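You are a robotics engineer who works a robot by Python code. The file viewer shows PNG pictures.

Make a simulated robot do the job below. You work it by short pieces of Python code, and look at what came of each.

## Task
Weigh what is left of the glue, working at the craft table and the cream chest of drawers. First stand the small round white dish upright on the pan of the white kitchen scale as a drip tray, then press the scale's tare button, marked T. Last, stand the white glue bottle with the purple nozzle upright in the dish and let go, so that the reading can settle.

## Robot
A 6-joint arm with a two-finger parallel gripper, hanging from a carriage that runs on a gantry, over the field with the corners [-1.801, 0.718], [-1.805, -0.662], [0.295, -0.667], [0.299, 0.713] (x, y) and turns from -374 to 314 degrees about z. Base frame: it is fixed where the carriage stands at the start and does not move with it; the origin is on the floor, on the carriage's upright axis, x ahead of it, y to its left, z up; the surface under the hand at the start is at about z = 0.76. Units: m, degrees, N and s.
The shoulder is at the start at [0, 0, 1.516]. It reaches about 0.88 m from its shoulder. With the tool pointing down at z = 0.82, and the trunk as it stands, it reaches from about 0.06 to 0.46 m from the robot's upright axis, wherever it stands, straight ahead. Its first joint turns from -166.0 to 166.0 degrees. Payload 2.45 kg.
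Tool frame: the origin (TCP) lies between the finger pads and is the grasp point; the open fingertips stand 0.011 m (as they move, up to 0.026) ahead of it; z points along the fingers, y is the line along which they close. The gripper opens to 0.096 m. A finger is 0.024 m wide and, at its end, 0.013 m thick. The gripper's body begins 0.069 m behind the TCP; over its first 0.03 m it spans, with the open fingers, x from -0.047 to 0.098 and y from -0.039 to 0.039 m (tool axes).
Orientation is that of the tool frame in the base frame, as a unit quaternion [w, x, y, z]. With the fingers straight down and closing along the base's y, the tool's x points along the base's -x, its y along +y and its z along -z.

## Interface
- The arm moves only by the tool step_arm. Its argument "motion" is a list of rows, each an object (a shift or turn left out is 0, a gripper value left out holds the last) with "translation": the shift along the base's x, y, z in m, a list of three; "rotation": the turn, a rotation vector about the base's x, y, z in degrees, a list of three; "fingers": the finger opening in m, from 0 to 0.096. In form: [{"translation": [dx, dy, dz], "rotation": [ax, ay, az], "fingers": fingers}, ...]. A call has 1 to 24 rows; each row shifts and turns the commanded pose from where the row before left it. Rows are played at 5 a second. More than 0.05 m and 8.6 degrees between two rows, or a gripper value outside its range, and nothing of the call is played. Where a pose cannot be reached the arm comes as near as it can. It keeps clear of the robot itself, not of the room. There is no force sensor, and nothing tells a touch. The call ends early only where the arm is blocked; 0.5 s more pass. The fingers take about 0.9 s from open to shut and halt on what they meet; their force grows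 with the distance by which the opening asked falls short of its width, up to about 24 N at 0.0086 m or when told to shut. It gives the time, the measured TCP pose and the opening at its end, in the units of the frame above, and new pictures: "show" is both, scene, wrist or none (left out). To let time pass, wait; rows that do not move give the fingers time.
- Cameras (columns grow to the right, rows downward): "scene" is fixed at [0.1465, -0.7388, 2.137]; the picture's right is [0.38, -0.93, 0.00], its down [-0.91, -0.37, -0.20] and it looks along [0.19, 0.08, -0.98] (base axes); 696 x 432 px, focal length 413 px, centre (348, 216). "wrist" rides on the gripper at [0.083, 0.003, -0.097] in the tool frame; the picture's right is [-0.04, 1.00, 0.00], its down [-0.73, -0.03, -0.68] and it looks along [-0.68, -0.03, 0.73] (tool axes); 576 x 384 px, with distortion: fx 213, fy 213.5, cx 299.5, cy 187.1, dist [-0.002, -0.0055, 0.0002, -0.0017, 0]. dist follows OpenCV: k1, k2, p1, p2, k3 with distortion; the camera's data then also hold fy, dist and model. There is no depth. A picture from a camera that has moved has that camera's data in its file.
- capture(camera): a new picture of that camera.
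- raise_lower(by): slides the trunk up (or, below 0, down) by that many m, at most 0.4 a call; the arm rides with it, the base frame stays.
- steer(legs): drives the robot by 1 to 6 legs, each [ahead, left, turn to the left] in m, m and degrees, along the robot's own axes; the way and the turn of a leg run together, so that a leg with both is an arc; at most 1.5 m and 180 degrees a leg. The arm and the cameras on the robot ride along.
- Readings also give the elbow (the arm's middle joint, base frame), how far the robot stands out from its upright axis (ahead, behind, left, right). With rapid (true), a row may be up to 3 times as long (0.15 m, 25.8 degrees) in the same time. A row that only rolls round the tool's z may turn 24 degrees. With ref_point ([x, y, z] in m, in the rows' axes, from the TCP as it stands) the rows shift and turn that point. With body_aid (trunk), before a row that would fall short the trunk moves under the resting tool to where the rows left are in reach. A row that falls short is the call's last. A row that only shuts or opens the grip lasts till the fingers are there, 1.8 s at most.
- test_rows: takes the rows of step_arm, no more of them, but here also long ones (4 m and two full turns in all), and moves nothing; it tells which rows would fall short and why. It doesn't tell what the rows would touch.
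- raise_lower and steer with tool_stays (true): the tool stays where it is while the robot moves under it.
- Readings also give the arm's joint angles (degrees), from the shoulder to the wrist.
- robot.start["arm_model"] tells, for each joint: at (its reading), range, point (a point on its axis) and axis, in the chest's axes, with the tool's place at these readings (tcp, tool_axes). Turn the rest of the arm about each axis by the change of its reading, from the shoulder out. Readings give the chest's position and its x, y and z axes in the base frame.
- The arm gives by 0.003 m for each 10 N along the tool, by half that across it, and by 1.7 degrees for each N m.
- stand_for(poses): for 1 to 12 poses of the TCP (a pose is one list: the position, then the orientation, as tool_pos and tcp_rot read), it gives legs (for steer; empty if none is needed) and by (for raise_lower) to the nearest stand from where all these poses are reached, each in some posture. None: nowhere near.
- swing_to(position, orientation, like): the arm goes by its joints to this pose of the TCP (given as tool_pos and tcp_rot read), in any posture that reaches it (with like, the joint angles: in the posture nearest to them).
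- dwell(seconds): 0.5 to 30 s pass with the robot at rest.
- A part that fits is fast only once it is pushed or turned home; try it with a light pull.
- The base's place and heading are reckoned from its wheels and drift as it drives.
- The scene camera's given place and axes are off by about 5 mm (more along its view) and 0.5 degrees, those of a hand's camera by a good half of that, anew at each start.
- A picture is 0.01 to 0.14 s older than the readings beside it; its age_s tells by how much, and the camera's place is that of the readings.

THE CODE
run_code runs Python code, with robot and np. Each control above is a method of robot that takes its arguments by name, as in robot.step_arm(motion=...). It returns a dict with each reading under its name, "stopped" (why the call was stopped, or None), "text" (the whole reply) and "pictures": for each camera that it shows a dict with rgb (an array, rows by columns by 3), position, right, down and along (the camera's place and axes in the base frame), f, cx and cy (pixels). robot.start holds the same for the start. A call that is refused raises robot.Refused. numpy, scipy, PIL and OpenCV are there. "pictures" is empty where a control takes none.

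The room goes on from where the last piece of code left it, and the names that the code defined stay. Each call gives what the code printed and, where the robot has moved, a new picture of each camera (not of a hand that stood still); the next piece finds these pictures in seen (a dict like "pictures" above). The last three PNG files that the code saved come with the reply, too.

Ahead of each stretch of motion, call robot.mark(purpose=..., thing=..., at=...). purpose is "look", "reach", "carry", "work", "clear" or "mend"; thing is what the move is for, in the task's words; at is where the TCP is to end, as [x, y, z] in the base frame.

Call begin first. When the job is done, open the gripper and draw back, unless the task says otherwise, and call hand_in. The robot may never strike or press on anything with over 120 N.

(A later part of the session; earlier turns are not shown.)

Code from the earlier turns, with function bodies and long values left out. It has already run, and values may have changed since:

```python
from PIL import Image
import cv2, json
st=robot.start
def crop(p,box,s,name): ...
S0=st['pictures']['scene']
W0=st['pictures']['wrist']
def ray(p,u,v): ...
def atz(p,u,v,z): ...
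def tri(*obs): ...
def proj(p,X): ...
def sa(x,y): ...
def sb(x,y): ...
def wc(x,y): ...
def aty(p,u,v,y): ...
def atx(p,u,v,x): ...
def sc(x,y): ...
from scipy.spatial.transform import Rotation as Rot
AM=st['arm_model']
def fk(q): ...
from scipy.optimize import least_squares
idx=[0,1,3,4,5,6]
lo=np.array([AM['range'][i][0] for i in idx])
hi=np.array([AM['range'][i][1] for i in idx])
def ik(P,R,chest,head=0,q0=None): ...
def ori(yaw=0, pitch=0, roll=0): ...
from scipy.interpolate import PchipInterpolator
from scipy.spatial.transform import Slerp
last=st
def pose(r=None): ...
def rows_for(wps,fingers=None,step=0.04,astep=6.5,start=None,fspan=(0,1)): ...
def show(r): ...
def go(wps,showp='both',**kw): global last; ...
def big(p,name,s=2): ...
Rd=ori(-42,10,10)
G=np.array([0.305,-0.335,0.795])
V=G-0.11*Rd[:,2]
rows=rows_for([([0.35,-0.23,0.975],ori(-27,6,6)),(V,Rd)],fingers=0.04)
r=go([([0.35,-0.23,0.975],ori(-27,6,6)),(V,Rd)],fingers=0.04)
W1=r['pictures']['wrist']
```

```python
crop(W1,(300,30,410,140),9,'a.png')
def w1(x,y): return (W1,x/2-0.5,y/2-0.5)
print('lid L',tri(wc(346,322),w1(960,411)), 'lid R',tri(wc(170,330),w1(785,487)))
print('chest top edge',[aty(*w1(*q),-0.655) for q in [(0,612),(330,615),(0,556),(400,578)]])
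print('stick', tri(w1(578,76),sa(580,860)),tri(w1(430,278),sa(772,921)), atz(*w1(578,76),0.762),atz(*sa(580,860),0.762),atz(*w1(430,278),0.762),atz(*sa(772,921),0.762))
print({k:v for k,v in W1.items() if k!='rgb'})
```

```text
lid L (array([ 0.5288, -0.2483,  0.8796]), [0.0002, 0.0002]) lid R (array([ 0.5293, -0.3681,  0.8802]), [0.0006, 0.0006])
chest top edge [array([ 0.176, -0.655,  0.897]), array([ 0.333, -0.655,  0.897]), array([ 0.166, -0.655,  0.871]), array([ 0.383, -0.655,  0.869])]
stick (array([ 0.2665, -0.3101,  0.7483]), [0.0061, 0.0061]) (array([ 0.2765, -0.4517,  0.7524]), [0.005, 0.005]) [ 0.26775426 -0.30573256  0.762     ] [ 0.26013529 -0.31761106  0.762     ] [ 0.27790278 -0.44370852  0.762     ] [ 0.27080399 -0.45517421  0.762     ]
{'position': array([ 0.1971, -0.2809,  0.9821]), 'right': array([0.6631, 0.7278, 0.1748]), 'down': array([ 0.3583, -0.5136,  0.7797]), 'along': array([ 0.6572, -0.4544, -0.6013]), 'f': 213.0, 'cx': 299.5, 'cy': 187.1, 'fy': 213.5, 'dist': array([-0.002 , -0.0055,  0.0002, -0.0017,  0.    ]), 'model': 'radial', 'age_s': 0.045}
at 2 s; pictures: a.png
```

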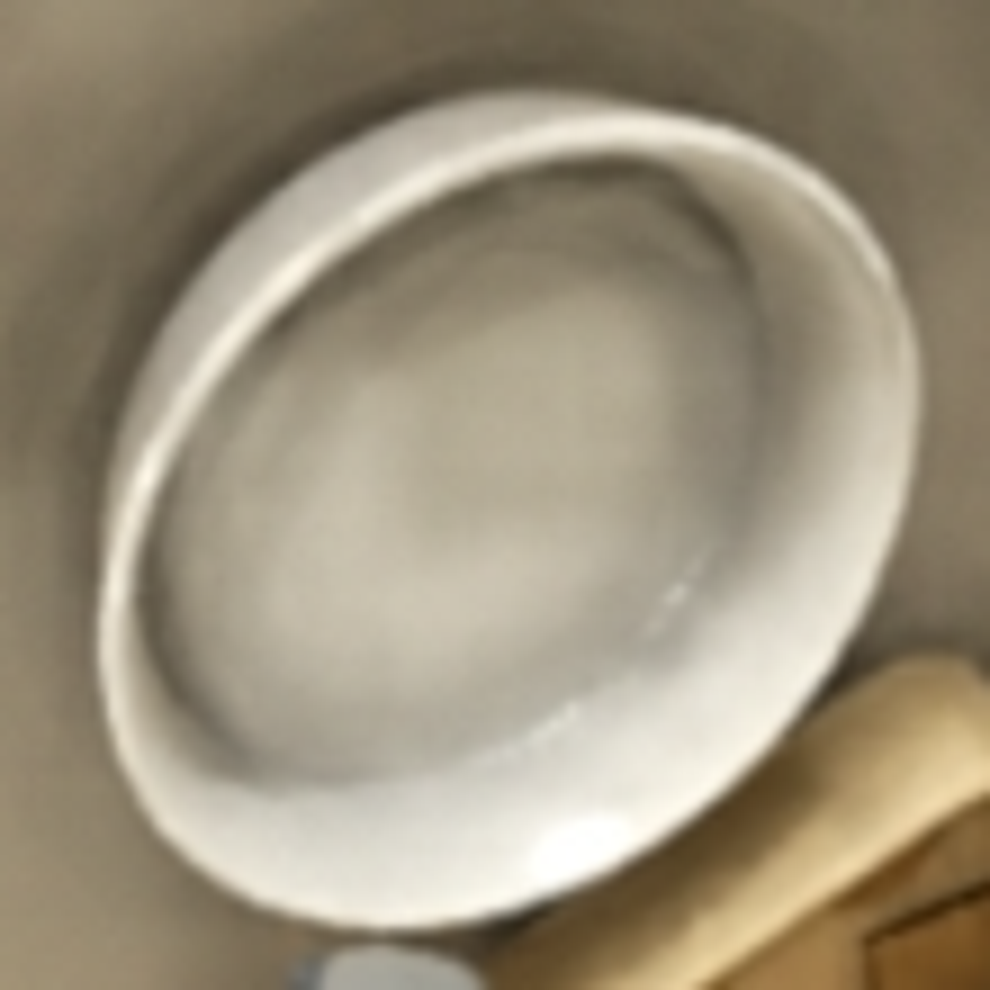

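```python
def c1(x,y): return (W1,300+x/9-0.5,30+y/9-0.5)
def c0(x,y): return (W0,60+x/8-0.5,y/8-0.5)
rim1=[(100,650),(112,740),(160,835),(260,905),(400,928),(550,898),(700,815),(820,690),(895,540),(920,390),(895,275),(830,185),(730,125),(620,110),(480,140),(350,212),(230,320),(140,455)]
rim0=[(120,5),(200,80),(300,155),(400,205),(500,222),(580,205),(650,150),(685,70),(692,10)]
def fitc(obs,x0,fixz=None):
    def f(x):
        z=fixz if fixz is not None else x[3]
        return [np.linalg.norm(atz(*o,z)[:2]-x[:2])-x[2] for o in obs]
    s=least_squares(f,x0); return s.x.round(4),np.abs(s.fun).max().round(4)
o1=[c1(*q) for q in rim1];o0=[c0(*q) for q in rim0]
print(fitc(o1+o0,[.34,-.29,.045,.79]))
for z in (.78,.785,.79,.795,.8): print(z,fitc(o1,[.34,-.29,.045],z),fitc(o0,[.34,-.29,.045],z))
fl=[(145,620),(190,720),(270,785),(400,775),(550,725),(680,600),(750,450),(760,310),(700,200)]
ob=[(105,530),(135,370),(200,265),(300,175),(420,108),(520,90)]
for z in (.76,.765,.77,.775,.78): print(z,'floor',fitc([c1(*q) for q in fl],[.34,-.29,.035],z),'outer',fitc([c1(*q) for q in ob],[.34,-.29,.035],z))
```

```text
(array([ 0.3458, -0.2898,  0.0477,  0.7866]), np.float64(0.0008))
0.78 (array([ 0.3507, -0.2899,  0.0492]), np.float64(0.0005)) (array([ 0.347 , -0.2945,  0.0473]), np.float64(0.0004))
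0.785 (array([ 0.3469, -0.2897,  0.048 ]), np.float64(0.0005)) (array([ 0.3474, -0.2912,  0.0466]), np.float64(0.0004))
0.79 (array([ 0.3431, -0.2895,  0.0468]), np.float64(0.0005)) (array([ 0.3477, -0.2878,  0.0459]), np.float64(0.0004))
0.795 (array([ 0.3393, -0.2893,  0.0456]), np.float64(0.0005)) (array([ 0.3481, -0.2845,  0.0452]), np.float64(0.0004))
0.8 (array([ 0.3355, -0.2891,  0.0444]), np.float64(0.0005)) (array([ 0.3484, -0.2811,  0.0445]), np.float64(0.0004))
0.76 floor (array([ 0.349 , -0.2904,  0.0402]), np.float64(0.0021)) outer (array([ 0.3467, -0.2898,  0.0419]), np.float64(0.0004))
0.765 floor (array([ 0.3456, -0.2902,  0.0393]), np.float64(0.0021)) outer (array([ 0.3433, -0.2896,  0.0409]), np.float64(0.0004))
0.77 floor (array([ 0.3422, -0.29  ,  0.0384]), np.float64(0.002)) outer (array([ 0.34  , -0.2894,  0.04  ]), np.float64(0.0004))
0.775 floor (array([ 0.3388, -0.2898,  0.0375]), np.float64(0.002)) outer (array([ 0.3366, -0.2892,  0.0391]), np.float64(0.0004))
0.78 floor (array([ 0.3354, -0.2896,  0.0366]), np.float64(0.0019)) outer (array([ 0.3332, -0.289 ,  0.0381]), np.float64(0.0004))
at 2 s; pictures: none, as the robot has not moved
```

```python
def overlay(p,polys,box,s,name):
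    im=Image.fromarray(p['rgb']).crop(box); im=np.array(im.resize((im.width*s,im.height*s),Image.BICUBIC))
    for k,X in enumerate(polys):
        uv=(proj(p,np.array(X,float))+0.5-np.array(box[:2]))*s
        cv2.polylines(im,[np.round(uv).astype(np.int32)],True,[(255,0,0),(0,200,0),(0,80,255),(255,0,255)][k%4],1,cv2.LINE_AA)
    Image.fromarray(im).save(name)
def circ(c,r,z): 
    a=np.linspace(0,2*np.pi,60); return np.c_[c[0]+r*np.cos(a),c[1]+r*np.sin(a),np.full(60,z)]
def tips(r=None,ahead=0.025):
    P,R=pose(r);h=(r or last)['gripper_width']/2
    return [[P+R@np.array([x,s*y,ahead]) for x,y in [(-.012,h),(.012,h),(.012,h+.013),(-.012,h+.013)]] for s in (1,-1)]
overlay(W1,tips(),(200,120,400,240),5,'a.png')
C=np.array([0.3460,-0.2897]);Rd=ori(-42,9,12)
yh=Rd[:2,1]/np.linalg.norm(Rd[:2,1]);fw=np.array([yh[1],-yh[0]])
tip=np.r_[C-0.042*yh+0.001*fw,0.773];G=tip-0.025*Rd[:,2];print(G)
print(ik(G,Rd,np.array([0,0,1.516])))
rows=rows_for([(G-0.04*Rd[:,2],Rd),(G,Rd)],fingers=0.028,step=0.025)
print(len(rows),robot.test_rows(motion=rows)['text'])
```

```text
[ 0.31339345 -0.32377588  0.79715262]
(array([ 52.5,  28.4,   0. ,  24.9,  18.2, -48.2, -23. ]), 0.0, array([ 0.122, -0.159,  1.222]), array([ 0.257, -0.335,  1.011]))
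6 every row is in reach
at 2 s; pictures: scene, wrist, a.png
```

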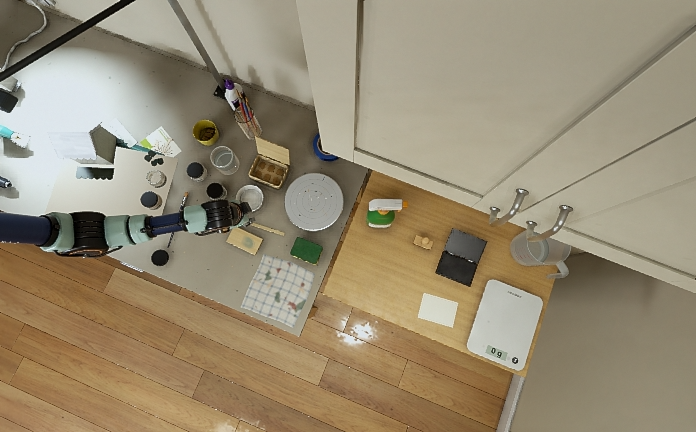

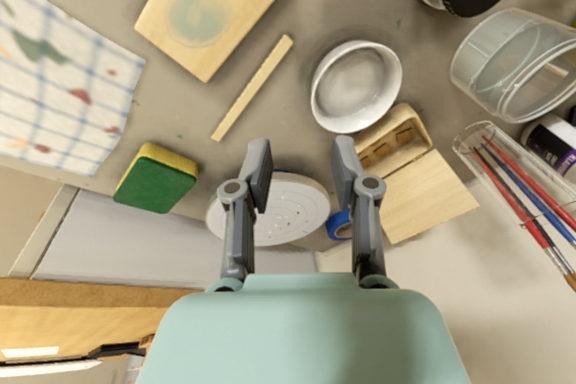

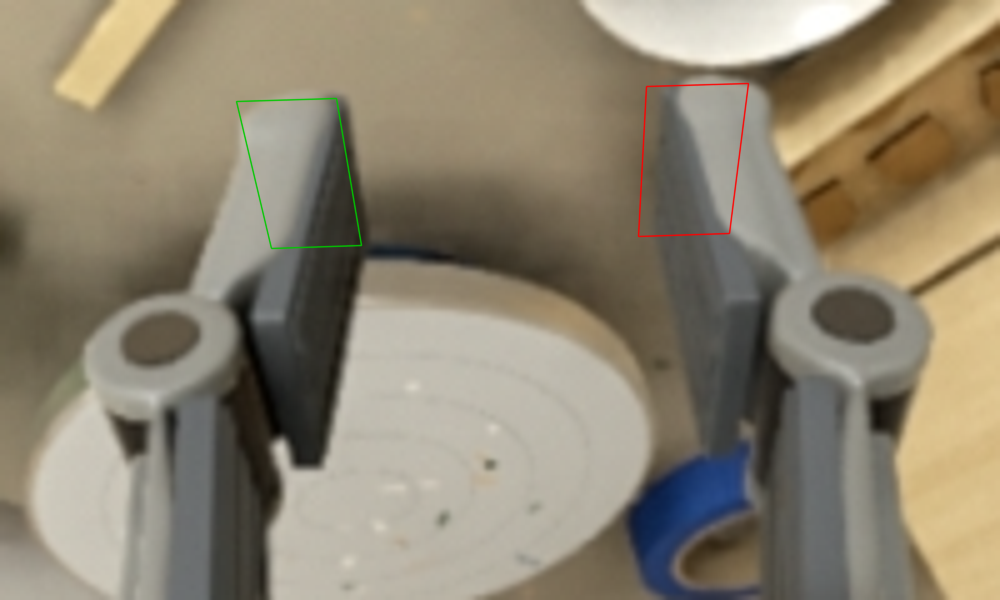

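```python
G=G-0.0018*np.r_[yh,0]
r=go([(G-0.04*Rd[:,2],Rd),(G,Rd)],fingers=0.028,step=0.025)
W2=r['pictures']['wrist']
overlay(W2,tips()+[circ(C,.0475,.787),circ(C,.0415,.761)],(220,70,460,260),5,'a.png')
```

```text
{'stopped': None, 'time_s': 4.2, 'tool_pos': [0.3133, -0.325, 0.7966], 'tcp_rot': [0.112, 0.347, 0.929, 0.068], 'gripper_width': 0.0277, 'joint angles': [52.7, 29.3, 0.0, 23.1, 18.6, -47.1, -23.7], 'elbow': [0.1263, -0.1617, 1.2238], 'robot x, y, heading': [0.0042, 0.002, 0.2], 'chest position': [-0.0006, -0.0002, 1.5163]}
at 4 s; pictures: scene, wrist, a.png
```

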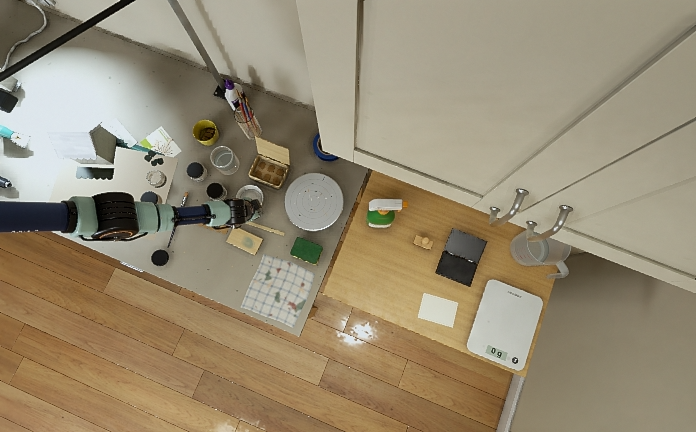

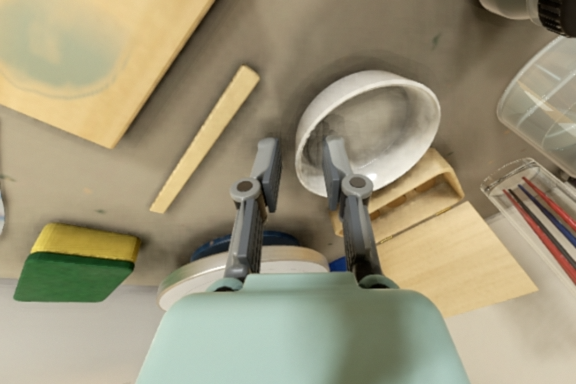

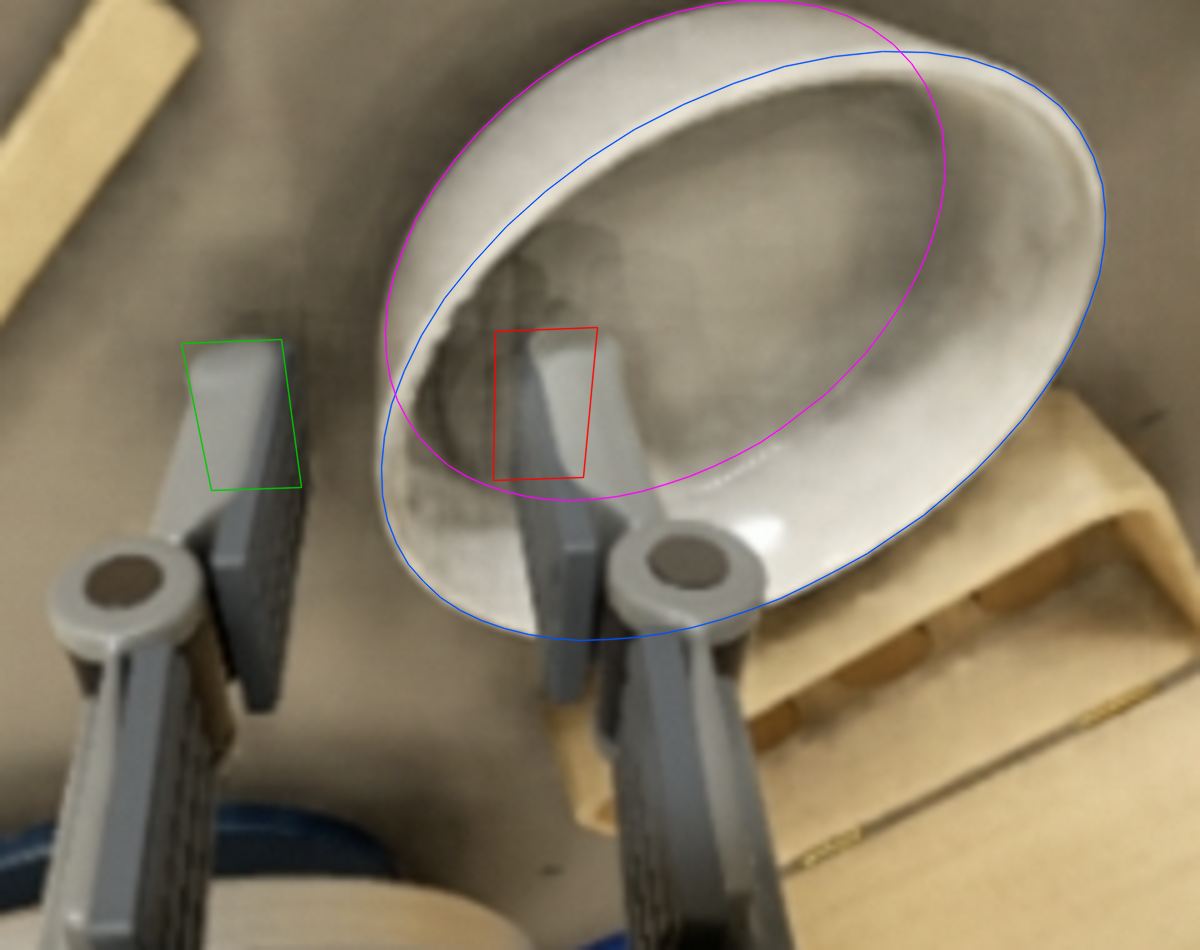

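```python
last=robot.step_arm(motion=[{'fingers':0.0}],show='wrist');show(last)
W3=last['pictures']['wrist']
overlay(W3,[circ(C,.0475,.787),circ(C,.0415,.761)],(220,50,460,240),5,'a.png')
Pg,Rg=pose()
```

```text
{'stopped': None, 'time_s': 5.0, 'tool_pos': [0.3135, -0.3254, 0.7969], 'tcp_rot': [0.113, 0.348, 0.928, 0.069], 'gripper_width': 0.0048, 'joint angles': [52.7, 29.2, 0.0, 23.3, 18.8, -47.1, -23.8], 'elbow': [0.1263, -0.1617, 1.2238], 'robot x, y, heading': [0.0042, 0.002, 0.2], 'chest position': [-0.0005, -0.0003, 1.5163]}
at 5 s; pictures: scene, wrist, a.png
```

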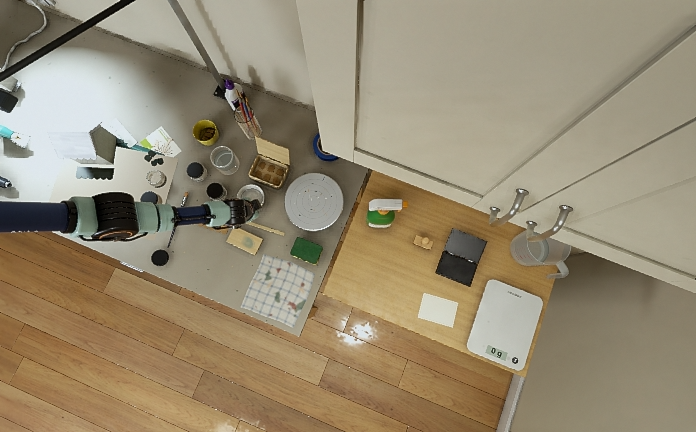

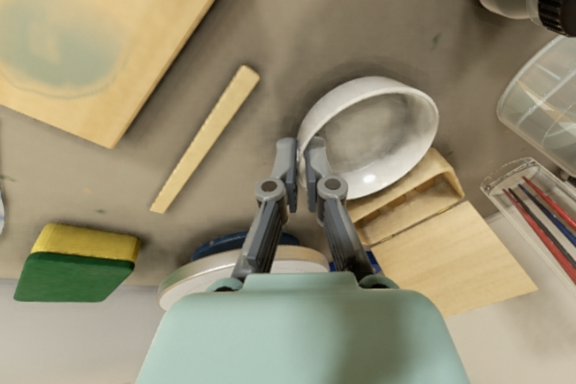

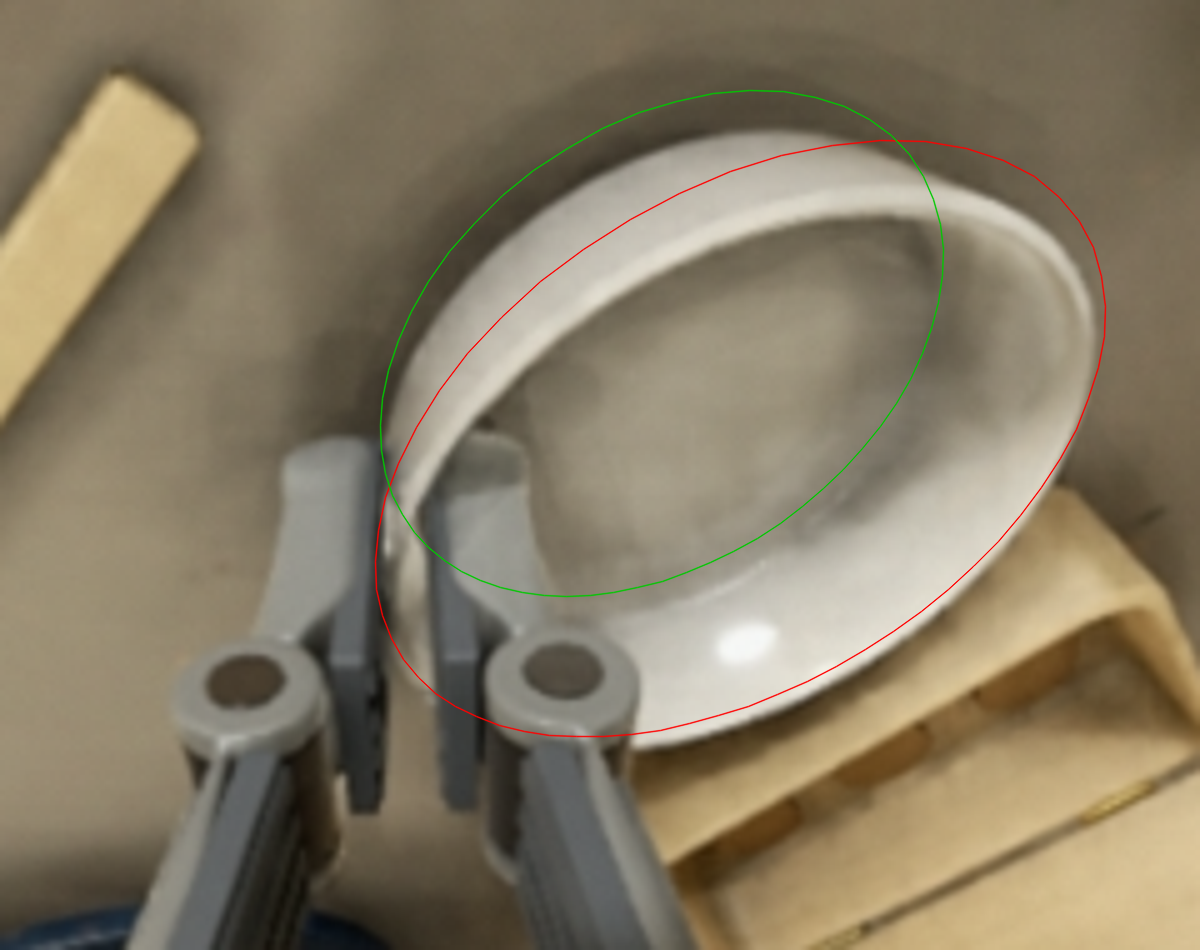

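```python
robot.mark(purpose='carry',thing='small round white dish',at=[0.222,-1.178,0.96])
Rc=ori(-72,9,12)
wps=[([0.308,-0.327,0.87],Rg),([0.26,-0.385,0.99],ori(-53,9,12)),([0.16,-0.485,1.04],Rc)]
rows=rows_for(wps,step=0.035);t=robot.test_rows(motion=rows)['text'];print(len(rows),t)
if 'every row' in t:
    r=go(wps,step=0.035);W4=r['pictures']['wrist']
    crop(W4,(220,50,460,240),5,'a.png')
```

```text
12 every row is in reach
{'stopped': None, 'time_s': 7.9, 'tool_pos': [0.1585, -0.4843, 1.0399], 'tcp_rot': [0.123, 0.577, 0.806, 0.041], 'gripper_width': 0.0048, 'joint angles': [77.4, 23.6, 0.0, 82.2, 13.0, -98.0, -3.5], 'elbow': [0.0391, -0.1687, 1.2046], 'robot x, y, heading': [0.0042, 0.002, 0.2], 'chest position': [-0.0006, -0.0001, 1.5163]}
at 8 s; pictures: scene, wrist, a.png
```

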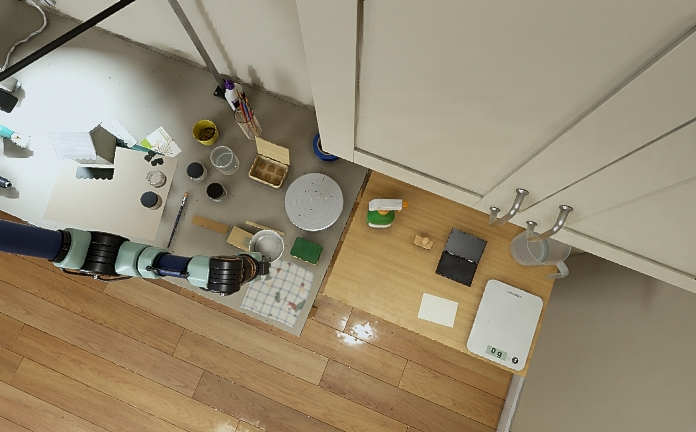

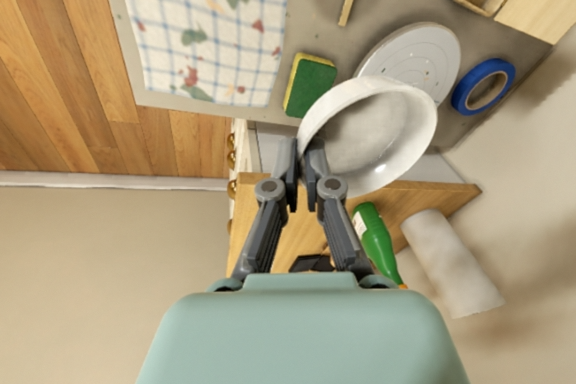

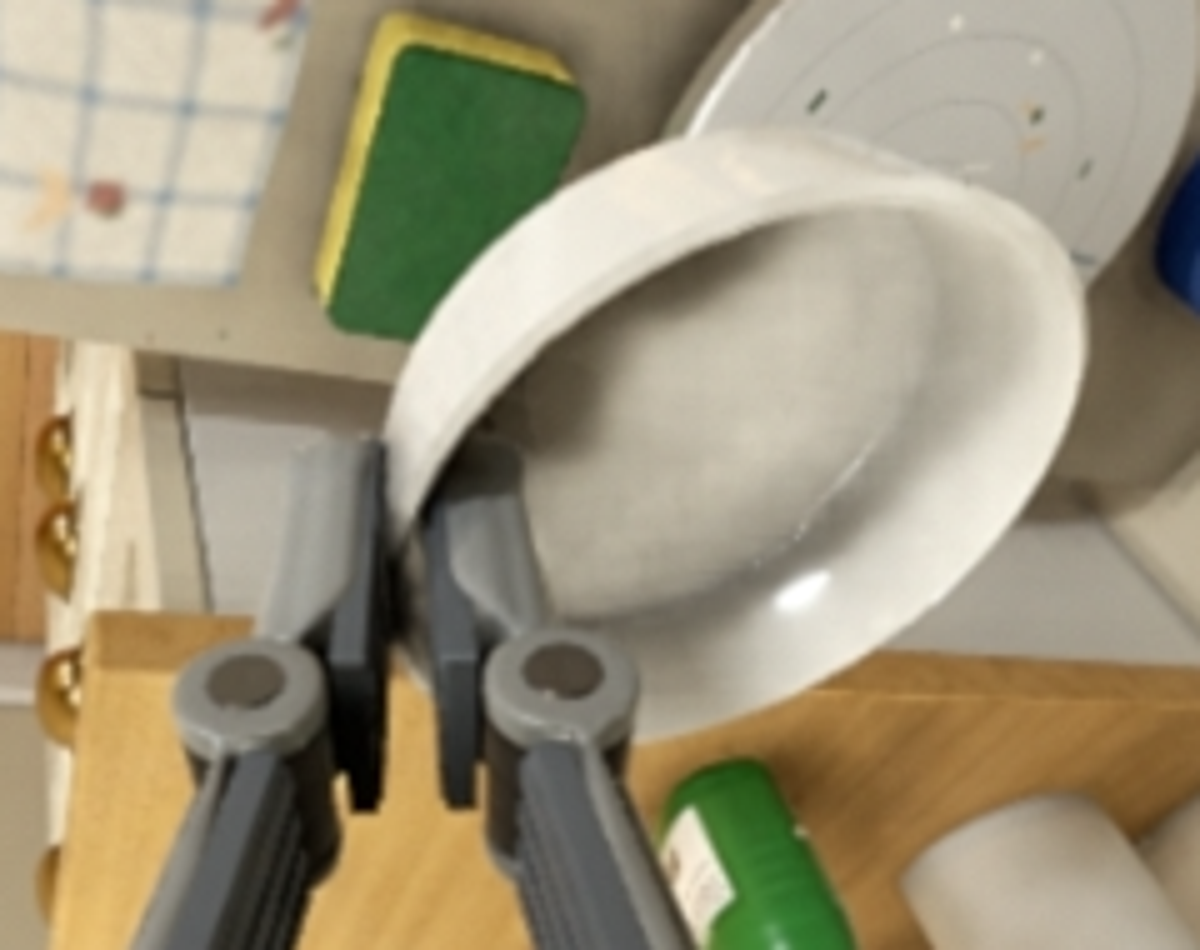

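```python
last=robot.steer(legs=[[0.06,-0.655,0]]);show(last)
W5=robot.capture(camera='wrist')['pictures']['wrist'];big(W5,'a.png')
```

```text
{'stopped': None, 'time_s': 11.6, 'tool_pos': [0.2197, -1.1412, 1.0392], 'tcp_rot': [0.124, 0.577, 0.806, 0.04], 'gripper_width': 0.0048, 'joint angles': [77.4, 23.7, 0.0, 82.0, 13.0, -97.8, -3.6], 'elbow': [0.097, -0.8273, 1.2064], 'robot x, y, heading': [0.0607, -0.6577, -0.1], 'chest position': [0.0617, -0.6565, 1.5154]}
at 12 s; pictures: scene, wrist, a.png
```

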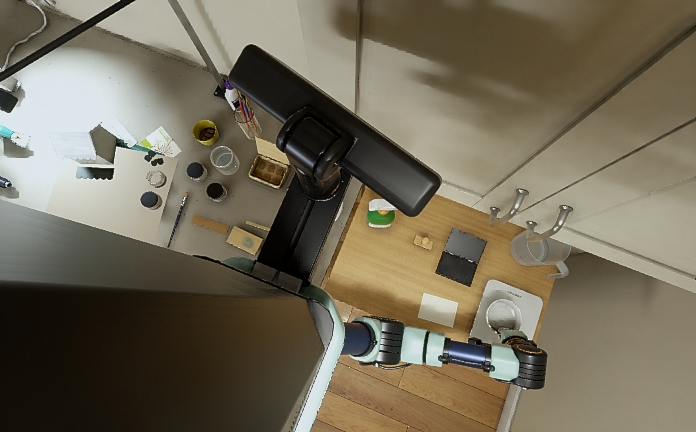

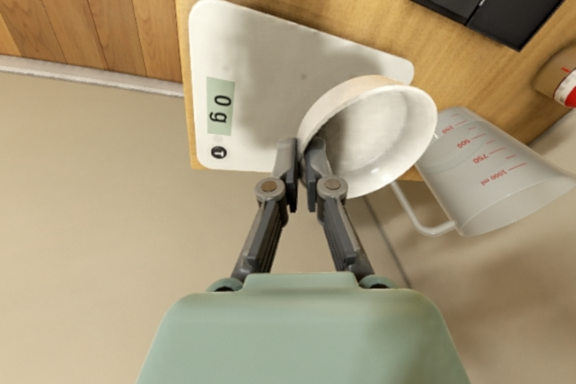

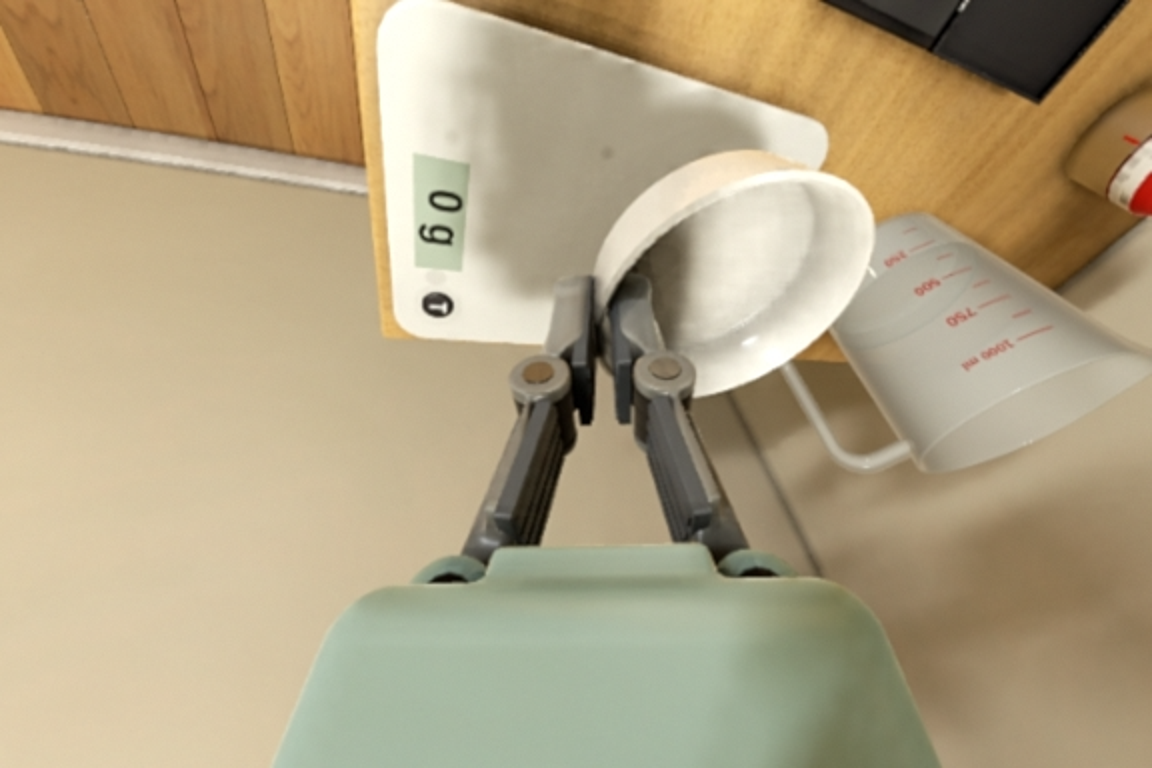

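```python
def w5(x,y): return (W5,x/2-0.5,y/2-0.5)
print('T',tri(w5(437,305),sb(575,852)),'spot',tri(w5(606,153),sb(442,658)),'pad',tri(w5(1039,102),sb(437,257)),tri(w5(932,51),sb(391,373)))
print('disp',tri(w5(413,153),sb(428,811)),tri(w5(470,164),sb(441,774)),tri(w5(461,271),sb(538,815)),tri(w5(414,265),sb(527,855)))
for z in (0.90,0.91,0.92,0.93):
    print(z,[atz(*w5(*q),z)[:2].round(4) for q in [(437,305),(606,153),(380,100),(392,290),(500,14),(790,111),(500,343),(828,140)]])
    print('   ',[atz(*sb(*q),z)[:2].round(4) for q in [(575,852),(442,658),(400,832),(550,888),(360,690),(420,500),(650,790),(520,460)]])
crop(W5,(280,60,450,210),7,'a.png')
crop(W5,(170,0,320,185),6,'b.png')
```

```text
T (array([ 0.1737, -1.236 ,  0.9125]), [0.0016, 0.0016]) spot (array([ 0.2439, -1.1254,  0.9301]), [0.0019, 0.0019]) pad (array([ 0.4594, -1.0499,  0.9338]), [0.002, 0.002]) (array([ 0.3872, -1.0502,  0.9209]), [0.0016, 0.0016])
disp (array([ 0.162 , -1.1612,  0.8845]), [0.0004, 0.0004]) (array([ 0.187 , -1.1606,  0.8864]), [0.0024, 0.0024]) (array([ 0.1855, -1.211 ,  0.9105]), [0.0021, 0.0021]) (array([ 0.1615, -1.2146,  0.9044]), [0.001, 0.001])
0.9 [array([ 0.1753, -1.2469]), array([ 0.2548, -1.1342]), array([ 0.1497, -1.1341]), array([ 0.1499, -1.2381]), array([ 0.1952, -1.0918]), array([ 0.3466, -1.0922]), array([ 0.2187, -1.2781]), array([ 0.3806, -1.0994])]
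    [array([ 0.1724, -1.241 ]), array([ 0.2461, -1.137 ]), array([ 0.1452, -1.145 ]), array([ 0.1484, -1.2337]), array([ 0.2112, -1.0986]), array([ 0.3274, -1.0967]), array([ 0.2211, -1.2707]), array([ 0.3719, -1.1442])]
0.91 [array([ 0.1753, -1.2383]), array([ 0.2512, -1.1306]), array([ 0.1509, -1.1305]), array([ 0.151 , -1.2298]), array([ 0.1943, -1.0901]), array([ 0.3388, -1.0905]), array([ 0.2168, -1.268 ]), array([ 0.3714, -1.0974])]
    [array([ 0.1722, -1.2369]), array([ 0.2453, -1.1338]), array([ 0.1452, -1.1417]), array([ 0.1484, -1.2297]), array([ 0.2106, -1.0957]), array([ 0.3259, -1.0938]), array([ 0.2205, -1.2664]), array([ 0.37 , -1.141])]
0.92 [array([ 0.1753, -1.2296]), array([ 0.2476, -1.127 ]), array([ 0.152 , -1.1269]), array([ 0.1521, -1.2215]), array([ 0.1934, -1.0884]), array([ 0.3311, -1.0887]), array([ 0.2148, -1.2579]), array([ 0.3621, -1.0953])]
    [array([ 0.172 , -1.2328]), array([ 0.2445, -1.1306]), array([ 0.1452, -1.1384]), array([ 0.1484, -1.2257]), array([ 0.2101, -1.0928]), array([ 0.3245, -1.0909]), array([ 0.2199, -1.2621]), array([ 0.3682, -1.1377])]
0.93 [array([ 0.1753, -1.2209]), array([ 0.244 , -1.1234]), array([ 0.1531, -1.1233]), array([ 0.1532, -1.2132]), array([ 0.1925, -1.0867]), array([ 0.3234, -1.087 ]), array([ 0.2128, -1.2478]), array([ 0.3529, -1.0933])]
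    [array([ 0.1718, -1.2288]), array([ 0.2437, -1.1274]), array([ 0.1452, -1.1351]), array([ 0.1484, -1.2217]), array([ 0.2096, -1.0899]), array([ 0.323, -1.088]), array([ 0.2192, -1.2578]), array([ 0.3664, -1.1344])]
at 12 s; pictures: a.png, b.png
```

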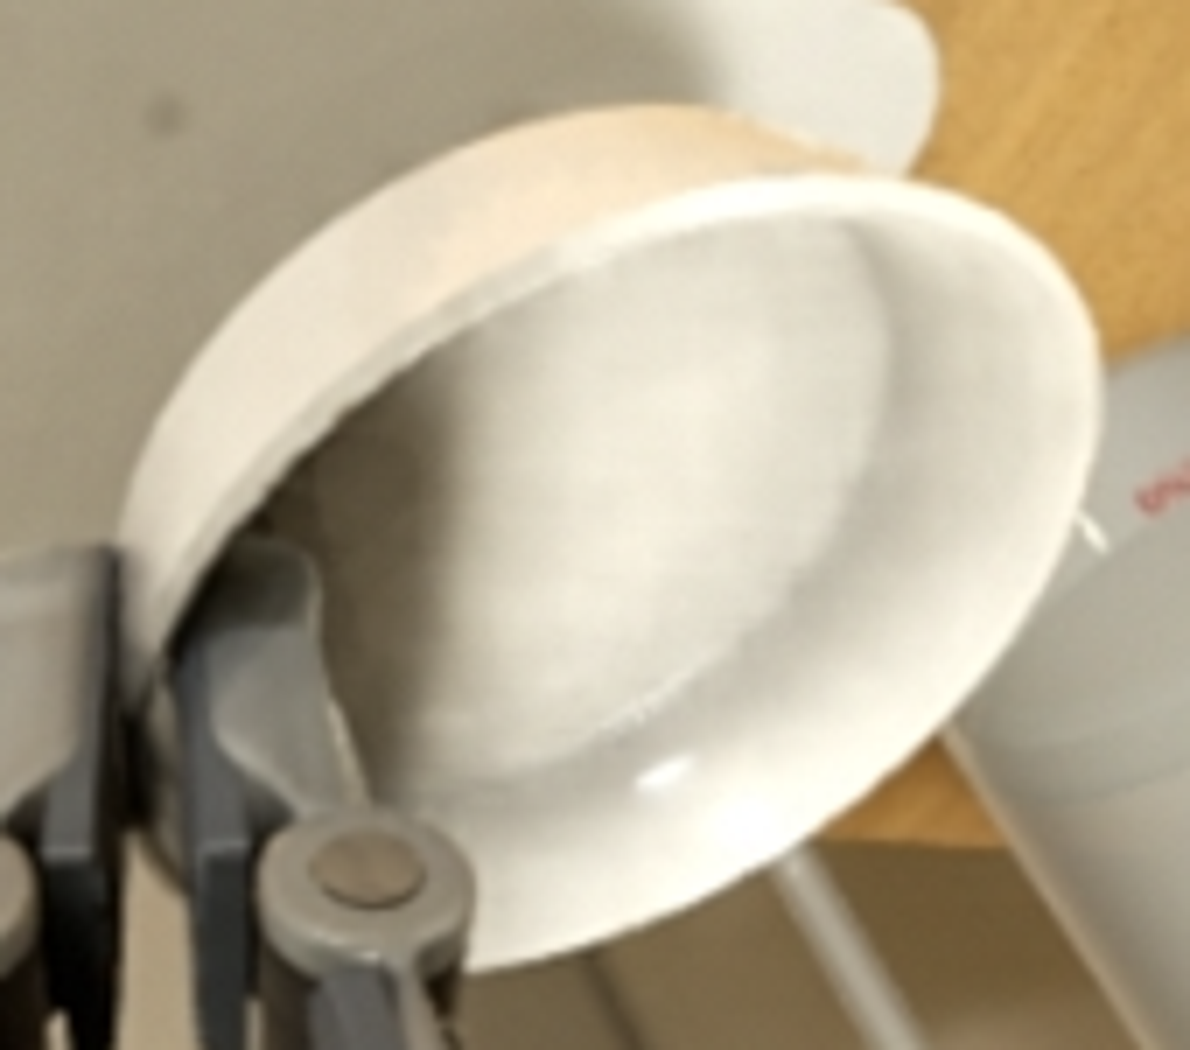

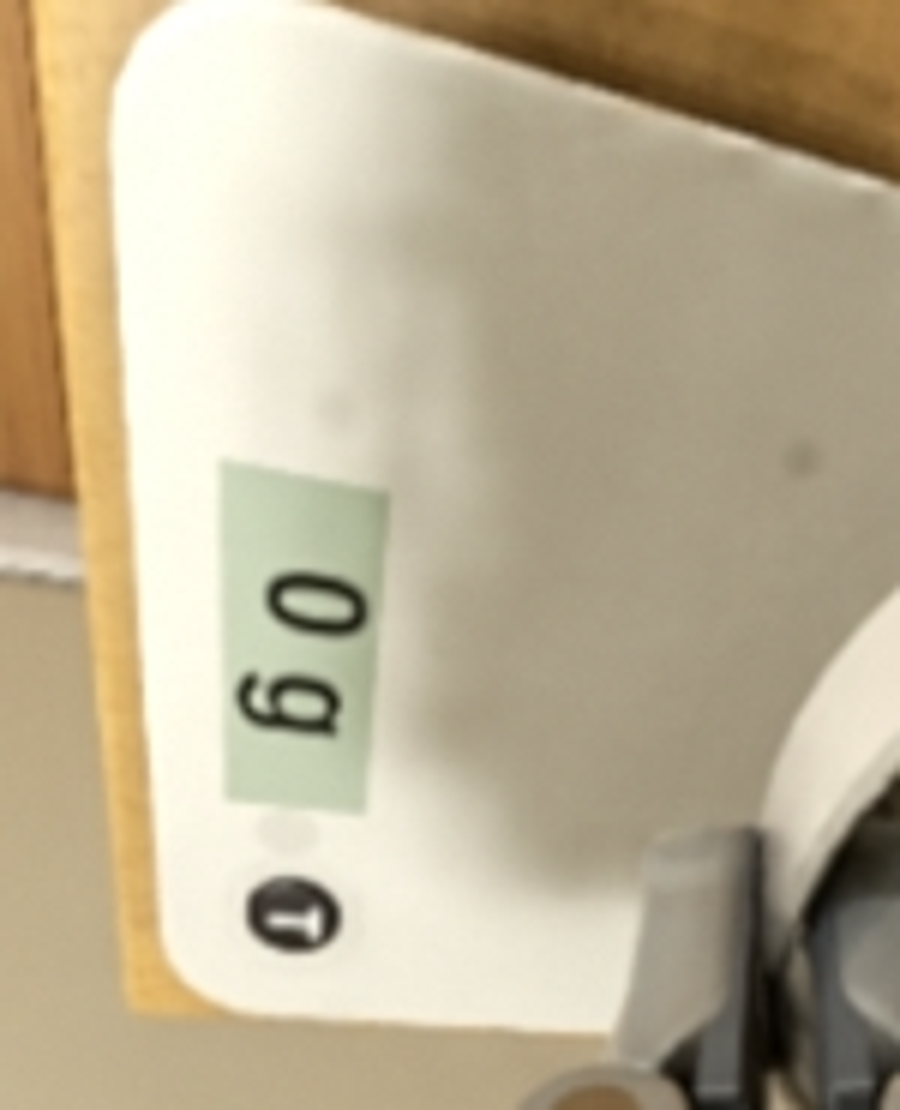

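```python
def c5(x,y): return (W5,280+x/7-0.5,60+y/7-0.5)
rimp=[(480,972),(600,948),(720,897),(850,815),(950,720),(1040,595),(1090,470),(1100,380),(1075,290),(1010,220),(920,183),(820,174),(700,194),(560,245),(420,322),(290,440)]
botp=[(125,520),(165,410),(250,295),(350,205),(450,147),(560,112),(660,103)]
def fitdish(rimo,boto,c0):
    def f(x):
        n=np.array([x[3],x[4],1]);n/=np.linalg.norm(n);res=[]
        for obs,r,h in((rimo,.0475,.026),(boto,.0415,0.0)):
            c=x[:3]+n*h
            for o in obs:
                p,d=ray(*o);X=p+d*((c-p)@n)/(d@n);res.append(np.linalg.norm(X-c)-r)
        return res
    s=least_squares(f,np.r_[c0,0,0]);n=np.array([s.x[3],s.x[4],1]);return s.x[:3],n/np.linalg.norm(n),np.abs(s.fun).max()
P,R=pose()
c,n,e=fitdish([c5(*q) for q in rimp],[c5(*q) for q in botp],P+[.045,0,-.036]);print(c,n,np.degrees(np.arccos(n[2])),e)
cT=R.T@(c-P);nT=R.T@n;print(cT,nT,'before',Rg.T@(np.r_[C,.761]-Pg),Rg.T@[0,0,1])
ax=np.cross(n,[0,0,1]);Rl=Rot.from_rotvec(ax/np.linalg.norm(ax)*np.arccos(n[2])).as_matrix()@R
D=np.array([0.266,-1.174,0.92]);Pl=D-Rl@cT;print(Pl,Rl[:,2],ik(Pl,Rl,np.array(last['chest position'])))
overlay(W5,[circ(D,.0415,.92)],(170,0,450,210),4,'a.png')
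```

```text
[ 0.26726274 -1.12822215  1.00312668] [0.02269319 0.01660373 0.99960459] 1.6112983908202168 0.0010673428339518093
[0.00333853 0.04058706 0.04553536] [-0.14500001  0.23397092 -0.96137017] before [0.00562877 0.03977758 0.04478405] [-0.16173344  0.20674963 -0.96493362]
[ 0.21763333 -1.18756605  0.95476423] [ 0.26803476 -0.0626479  -0.96137017] (array([ 79.4,  34.2,   0. ,  48.3,  15. , -76.5, -10.8]), 0.0, array([ 0.104, -0.882,  1.243]), array([ 0.158, -1.174,  1.168]))
at 12 s; pictures: a.png
```

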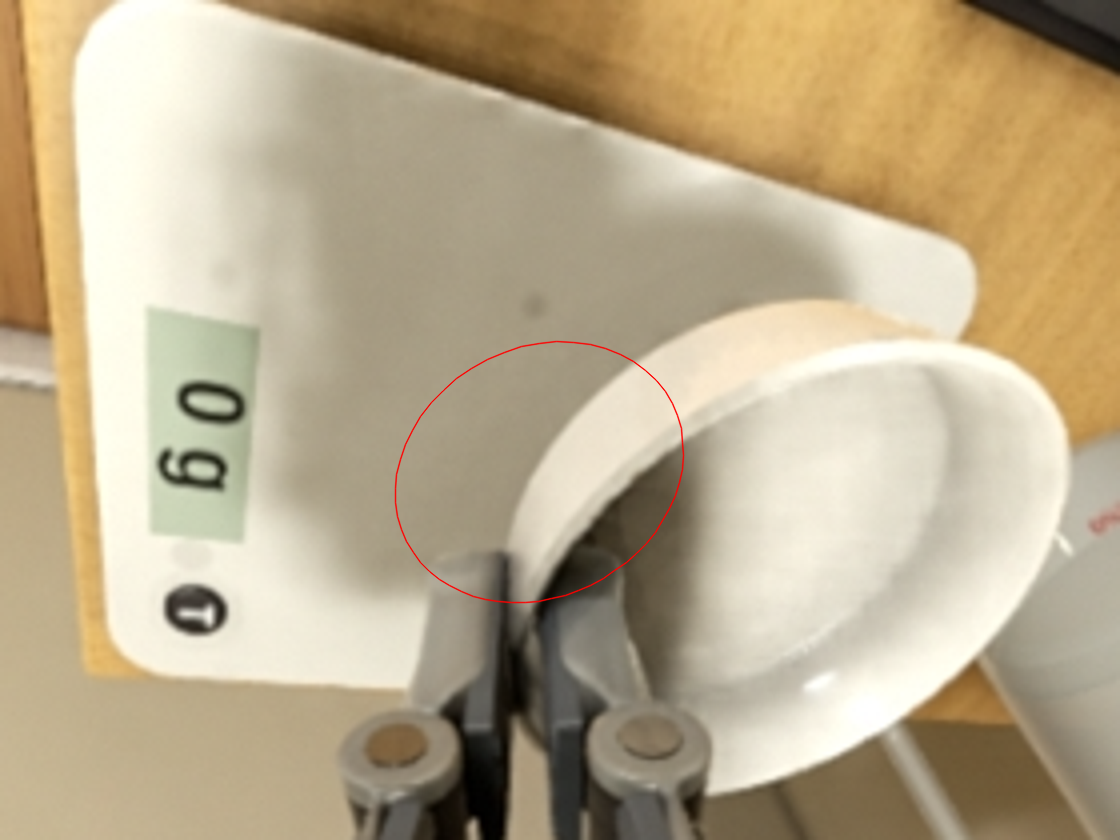

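```python
D=np.array([0.268,-1.174,0.92]);Pl=D-Rl@cT
r=go([(Pl+[0,0.004,0.04],Rl),(Pl+[0,0,0.008],Rl)],step=0.025)
W6=r['pictures']['wrist'];big(W6,'a.png')
```

```text
{'stopped': None, 'time_s': 13.0, 'tool_pos': [0.2201, -1.1868, 0.964], 'tcp_rot': [0.131, 0.575, 0.806, 0.052], 'gripper_width': 0.0048, 'joint angles': [79.1, 33.3, 0.0, 51.8, 14.9, -78.6, -10.1], 'elbow': [0.1037, -0.8781, 1.2375], 'robot x, y, heading': [0.0607, -0.6579, -0.1], 'chest position': [0.0618, -0.6568, 1.5154]}
at 13 s; pictures: scene, wrist, a.png
```

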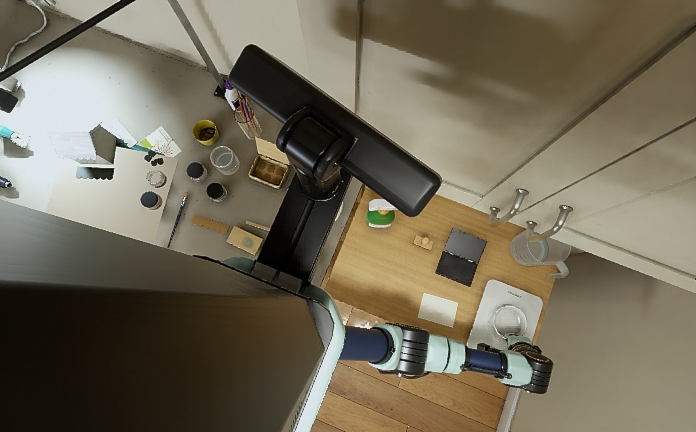

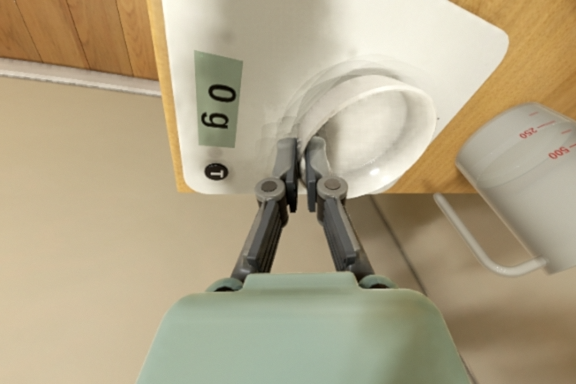

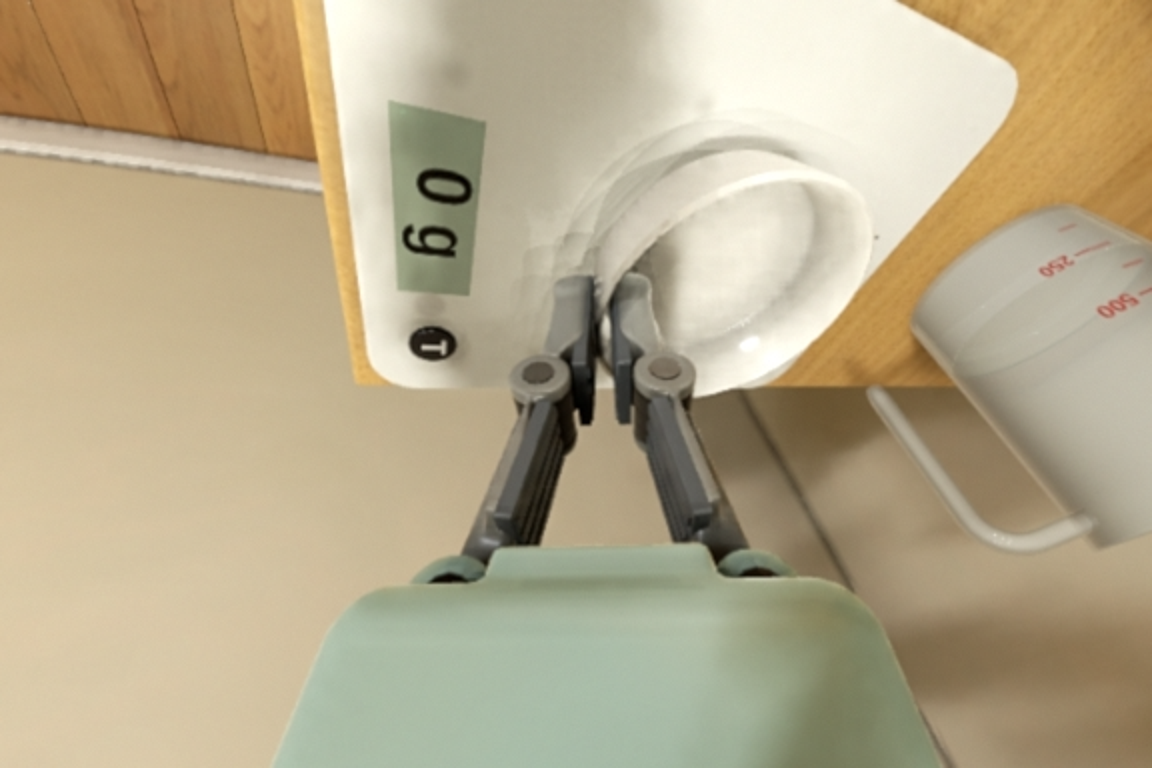

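```python
def w6(x,y): return (W6,x/2-0.5,y/2-0.5)
def b5(x,y): return (W5,170+x/6-0.5,y/6-0.5)
for a,b in [((221,459),(388,100)),((391,492),(486,122)),((365,815),(469,296)),((226,800),(398,290)),((294,914),(433,343))]:
    print(tri(b5(*a),w6(*b)))
# photometric plane height from the display patch
def patch(p,z,xs,ys):
    X,Y=np.meshgrid(xs,ys);uv=proj(p,np.c_[X.ravel(),Y.ravel(),np.full(X.size,z)]).astype(np.float32)
    g=p['rgb'].astype(np.float32).mean(2)
    return cv2.remap(g,uv[:,0].reshape(X.shape),uv[:,1].reshape(X.shape),cv2.INTER_CUBIC)
for nm,ys in(('disp',np.arange(-1.21,-1.14,.0005)),('T',np.arange(-1.245,-1.215,.0005))):
    xs=np.arange(.16,.195,.0005)
    print(nm,[(round(z,3),round(np.corrcoef(patch(W5,z,xs,ys).ravel(),patch(W6,z,xs,ys).ravel())[0,1],3)) for z in np.arange(.91,.928,.002)])
P,R=pose();print('dish bottom',P+R@cT,R@nT)
crop(W6,(195,150,240,195),16,'a.png')
```

```text
(array([ 0.1642, -1.1388,  0.9339]), [0.0005, 0.0005])
(array([ 0.1864, -1.1429,  0.9233]), [0.0009, 0.0009])
(array([ 0.1891, -1.224 ,  0.8933]), [0.0001, 0.0001])
(array([ 0.162 , -1.2223,  0.8954]), [0.0008, 0.0008])
(array([ 0.1754, -1.2458,  0.901 ]), [0.0005, 0.0005])
disp [(np.float64(0.91), np.float64(0.645)), (np.float64(0.912), np.float64(0.651)), (np.float64(0.914), np.float64(0.658)), (np.float64(0.916), np.float64(0.664)), (np.float64(0.918), np.float64(0.669)), (np.float64(0.92), np.float64(0.673)), (np.float64(0.922), np.float64(0.677)), (np.float64(0.924), np.float64(0.68)), (np.float64(0.926), np.float64(0.68)), (np.float64(0.928), np.float64(0.676))]
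T [(np.float64(0.91), np.float64(0.88)), (np.float64(0.912), np.float64(0.86)), (np.float64(0.914), np.float64(0.819)), (np.float64(0.916), np.float64(0.783)), (np.float64(0.918), np.float64(0.746)), (np.float64(0.92), np.float64(0.71)), (np.float64(0.922), np.float64(0.677)), (np.float64(0.924), np.float64(0.651)), (np.float64(0.926), np.float64(0.651)), (np.float64(0.928), np.float64(0.638))]
dish bottom [ 0.26848313 -1.17317021  0.92928365] [-0.0026637   0.00588961  0.99997911]
at 13 s; pictures: a.png
```

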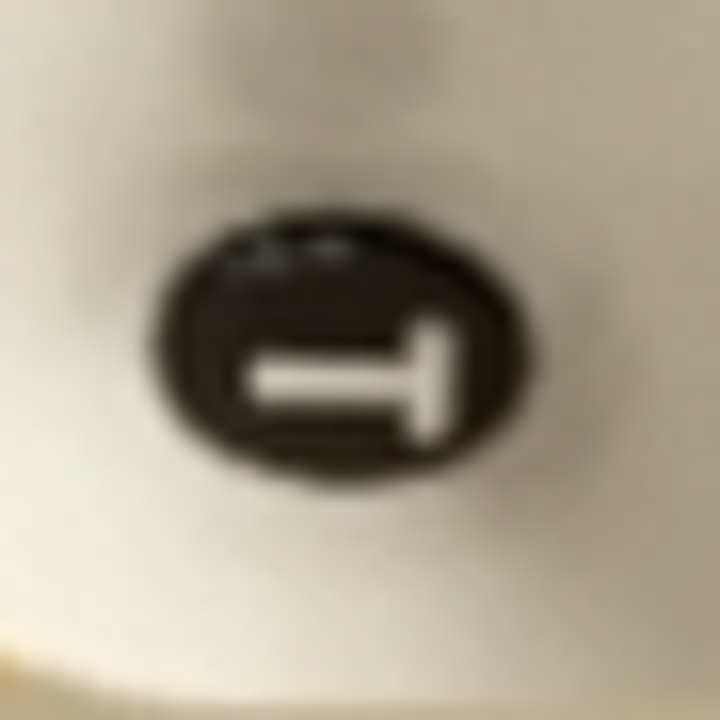

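```python
prs=[((221,459),(388,100)),((391,492),(486,122)),((365,815),(469,296)),((226,800),(398,290)),((294,914),(433,343))]
for z in (0.91,0.915,0.92,0.925):
    A=np.array([atz(*b5(*a),z)[:2] for a,b in prs]);B=np.array([atz(*w6(*b),z)[:2] for a,b in prs])
    print(z,np.linalg.norm(A-A.mean(0)).round(5),np.linalg.norm(B-B.mean(0)).round(5),(A.mean(0)-B.mean(0)).round(4))
    print('   w5',[atz(*w5(*q),z)[:2].round(4) for q in [(790,111),(500,343),(392,290),(823,160)]])
    print('   w6',[atz(*w6(*q),z)[:2].round(4) for q in [(980,42),(480,388),(364,320),(1003,118)]])
```

```text
0.91 0.08438 0.08568 [ 0.0011 -0.0017]
   w5 [array([ 0.3388, -1.0905]), array([ 0.2168, -1.268 ]), array([ 0.151 , -1.2298]), array([ 0.3764, -1.1072])]
   w6 [array([ 0.3389, -1.0873]), array([ 0.1968, -1.2667]), array([ 0.1501, -1.226 ]), array([ 0.3769, -1.102 ])]
0.915 0.0824 0.08255 [ 0.0012 -0.0017]
   w5 [array([ 0.335 , -1.0896]), array([ 0.2158, -1.2629]), array([ 0.1516, -1.2256]), array([ 0.3717, -1.106 ])]
   w6 [array([ 0.3328, -1.0878]), array([ 0.1959, -1.2606]), array([ 0.1509, -1.2214]), array([ 0.3694, -1.1019])]
0.92 0.08041 0.07942 [ 0.0012 -0.0017]
   w5 [array([ 0.3311, -1.0887]), array([ 0.2148, -1.2579]), array([ 0.1521, -1.2215]), array([ 0.3669, -1.1047])]
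   w6 [array([ 0.3267, -1.0882]), array([ 0.195 , -1.2545]), array([ 0.1517, -1.2168]), array([ 0.3619, -1.1018])]
0.925 0.07843 0.07629 [ 0.0013 -0.0018]
   w5 [array([ 0.3273, -1.0879]), array([ 0.2138, -1.2529]), array([ 0.1527, -1.2174]), array([ 0.3622, -1.1035])]
   w6 [array([ 0.3206, -1.0887]), array([ 0.1941, -1.2484]), array([ 0.1525, -1.2122]), array([ 0.3544, -1.1018])]
at 13 s; pictures: none, as the robot has not moved
```

```python
last=robot.step_arm(motion=[{'translation':[0,0,-0.007]},{'translation':[0,0,-0.005]},{'translation':[0,0,-0.002]}],show='wrist');show(last)
W7=last['pictures']['wrist'];crop(W7,(170,30,460,220),4,'a.png');P,R=pose();print(P+R@cT)
```

```text
{'stopped': None, 'time_s': 13.8, 'tool_pos': [0.2204, -1.1892, 0.9551], 'tcp_rot': [0.134, 0.574, 0.806, 0.054], 'gripper_width': 0.0048, 'joint angles': [79.3, 34.3, 0.0, 47.8, 15.6, -75.7, -11.3], 'elbow': [0.103, -0.88, 1.2457], 'robot x, y, heading': [0.0607, -0.6578, -0.1], 'chest position': [0.0618, -0.6568, 1.5156]}
[ 0.2690083  -1.17549861  0.92072807]
at 14 s; pictures: scene, wrist, a.png
```

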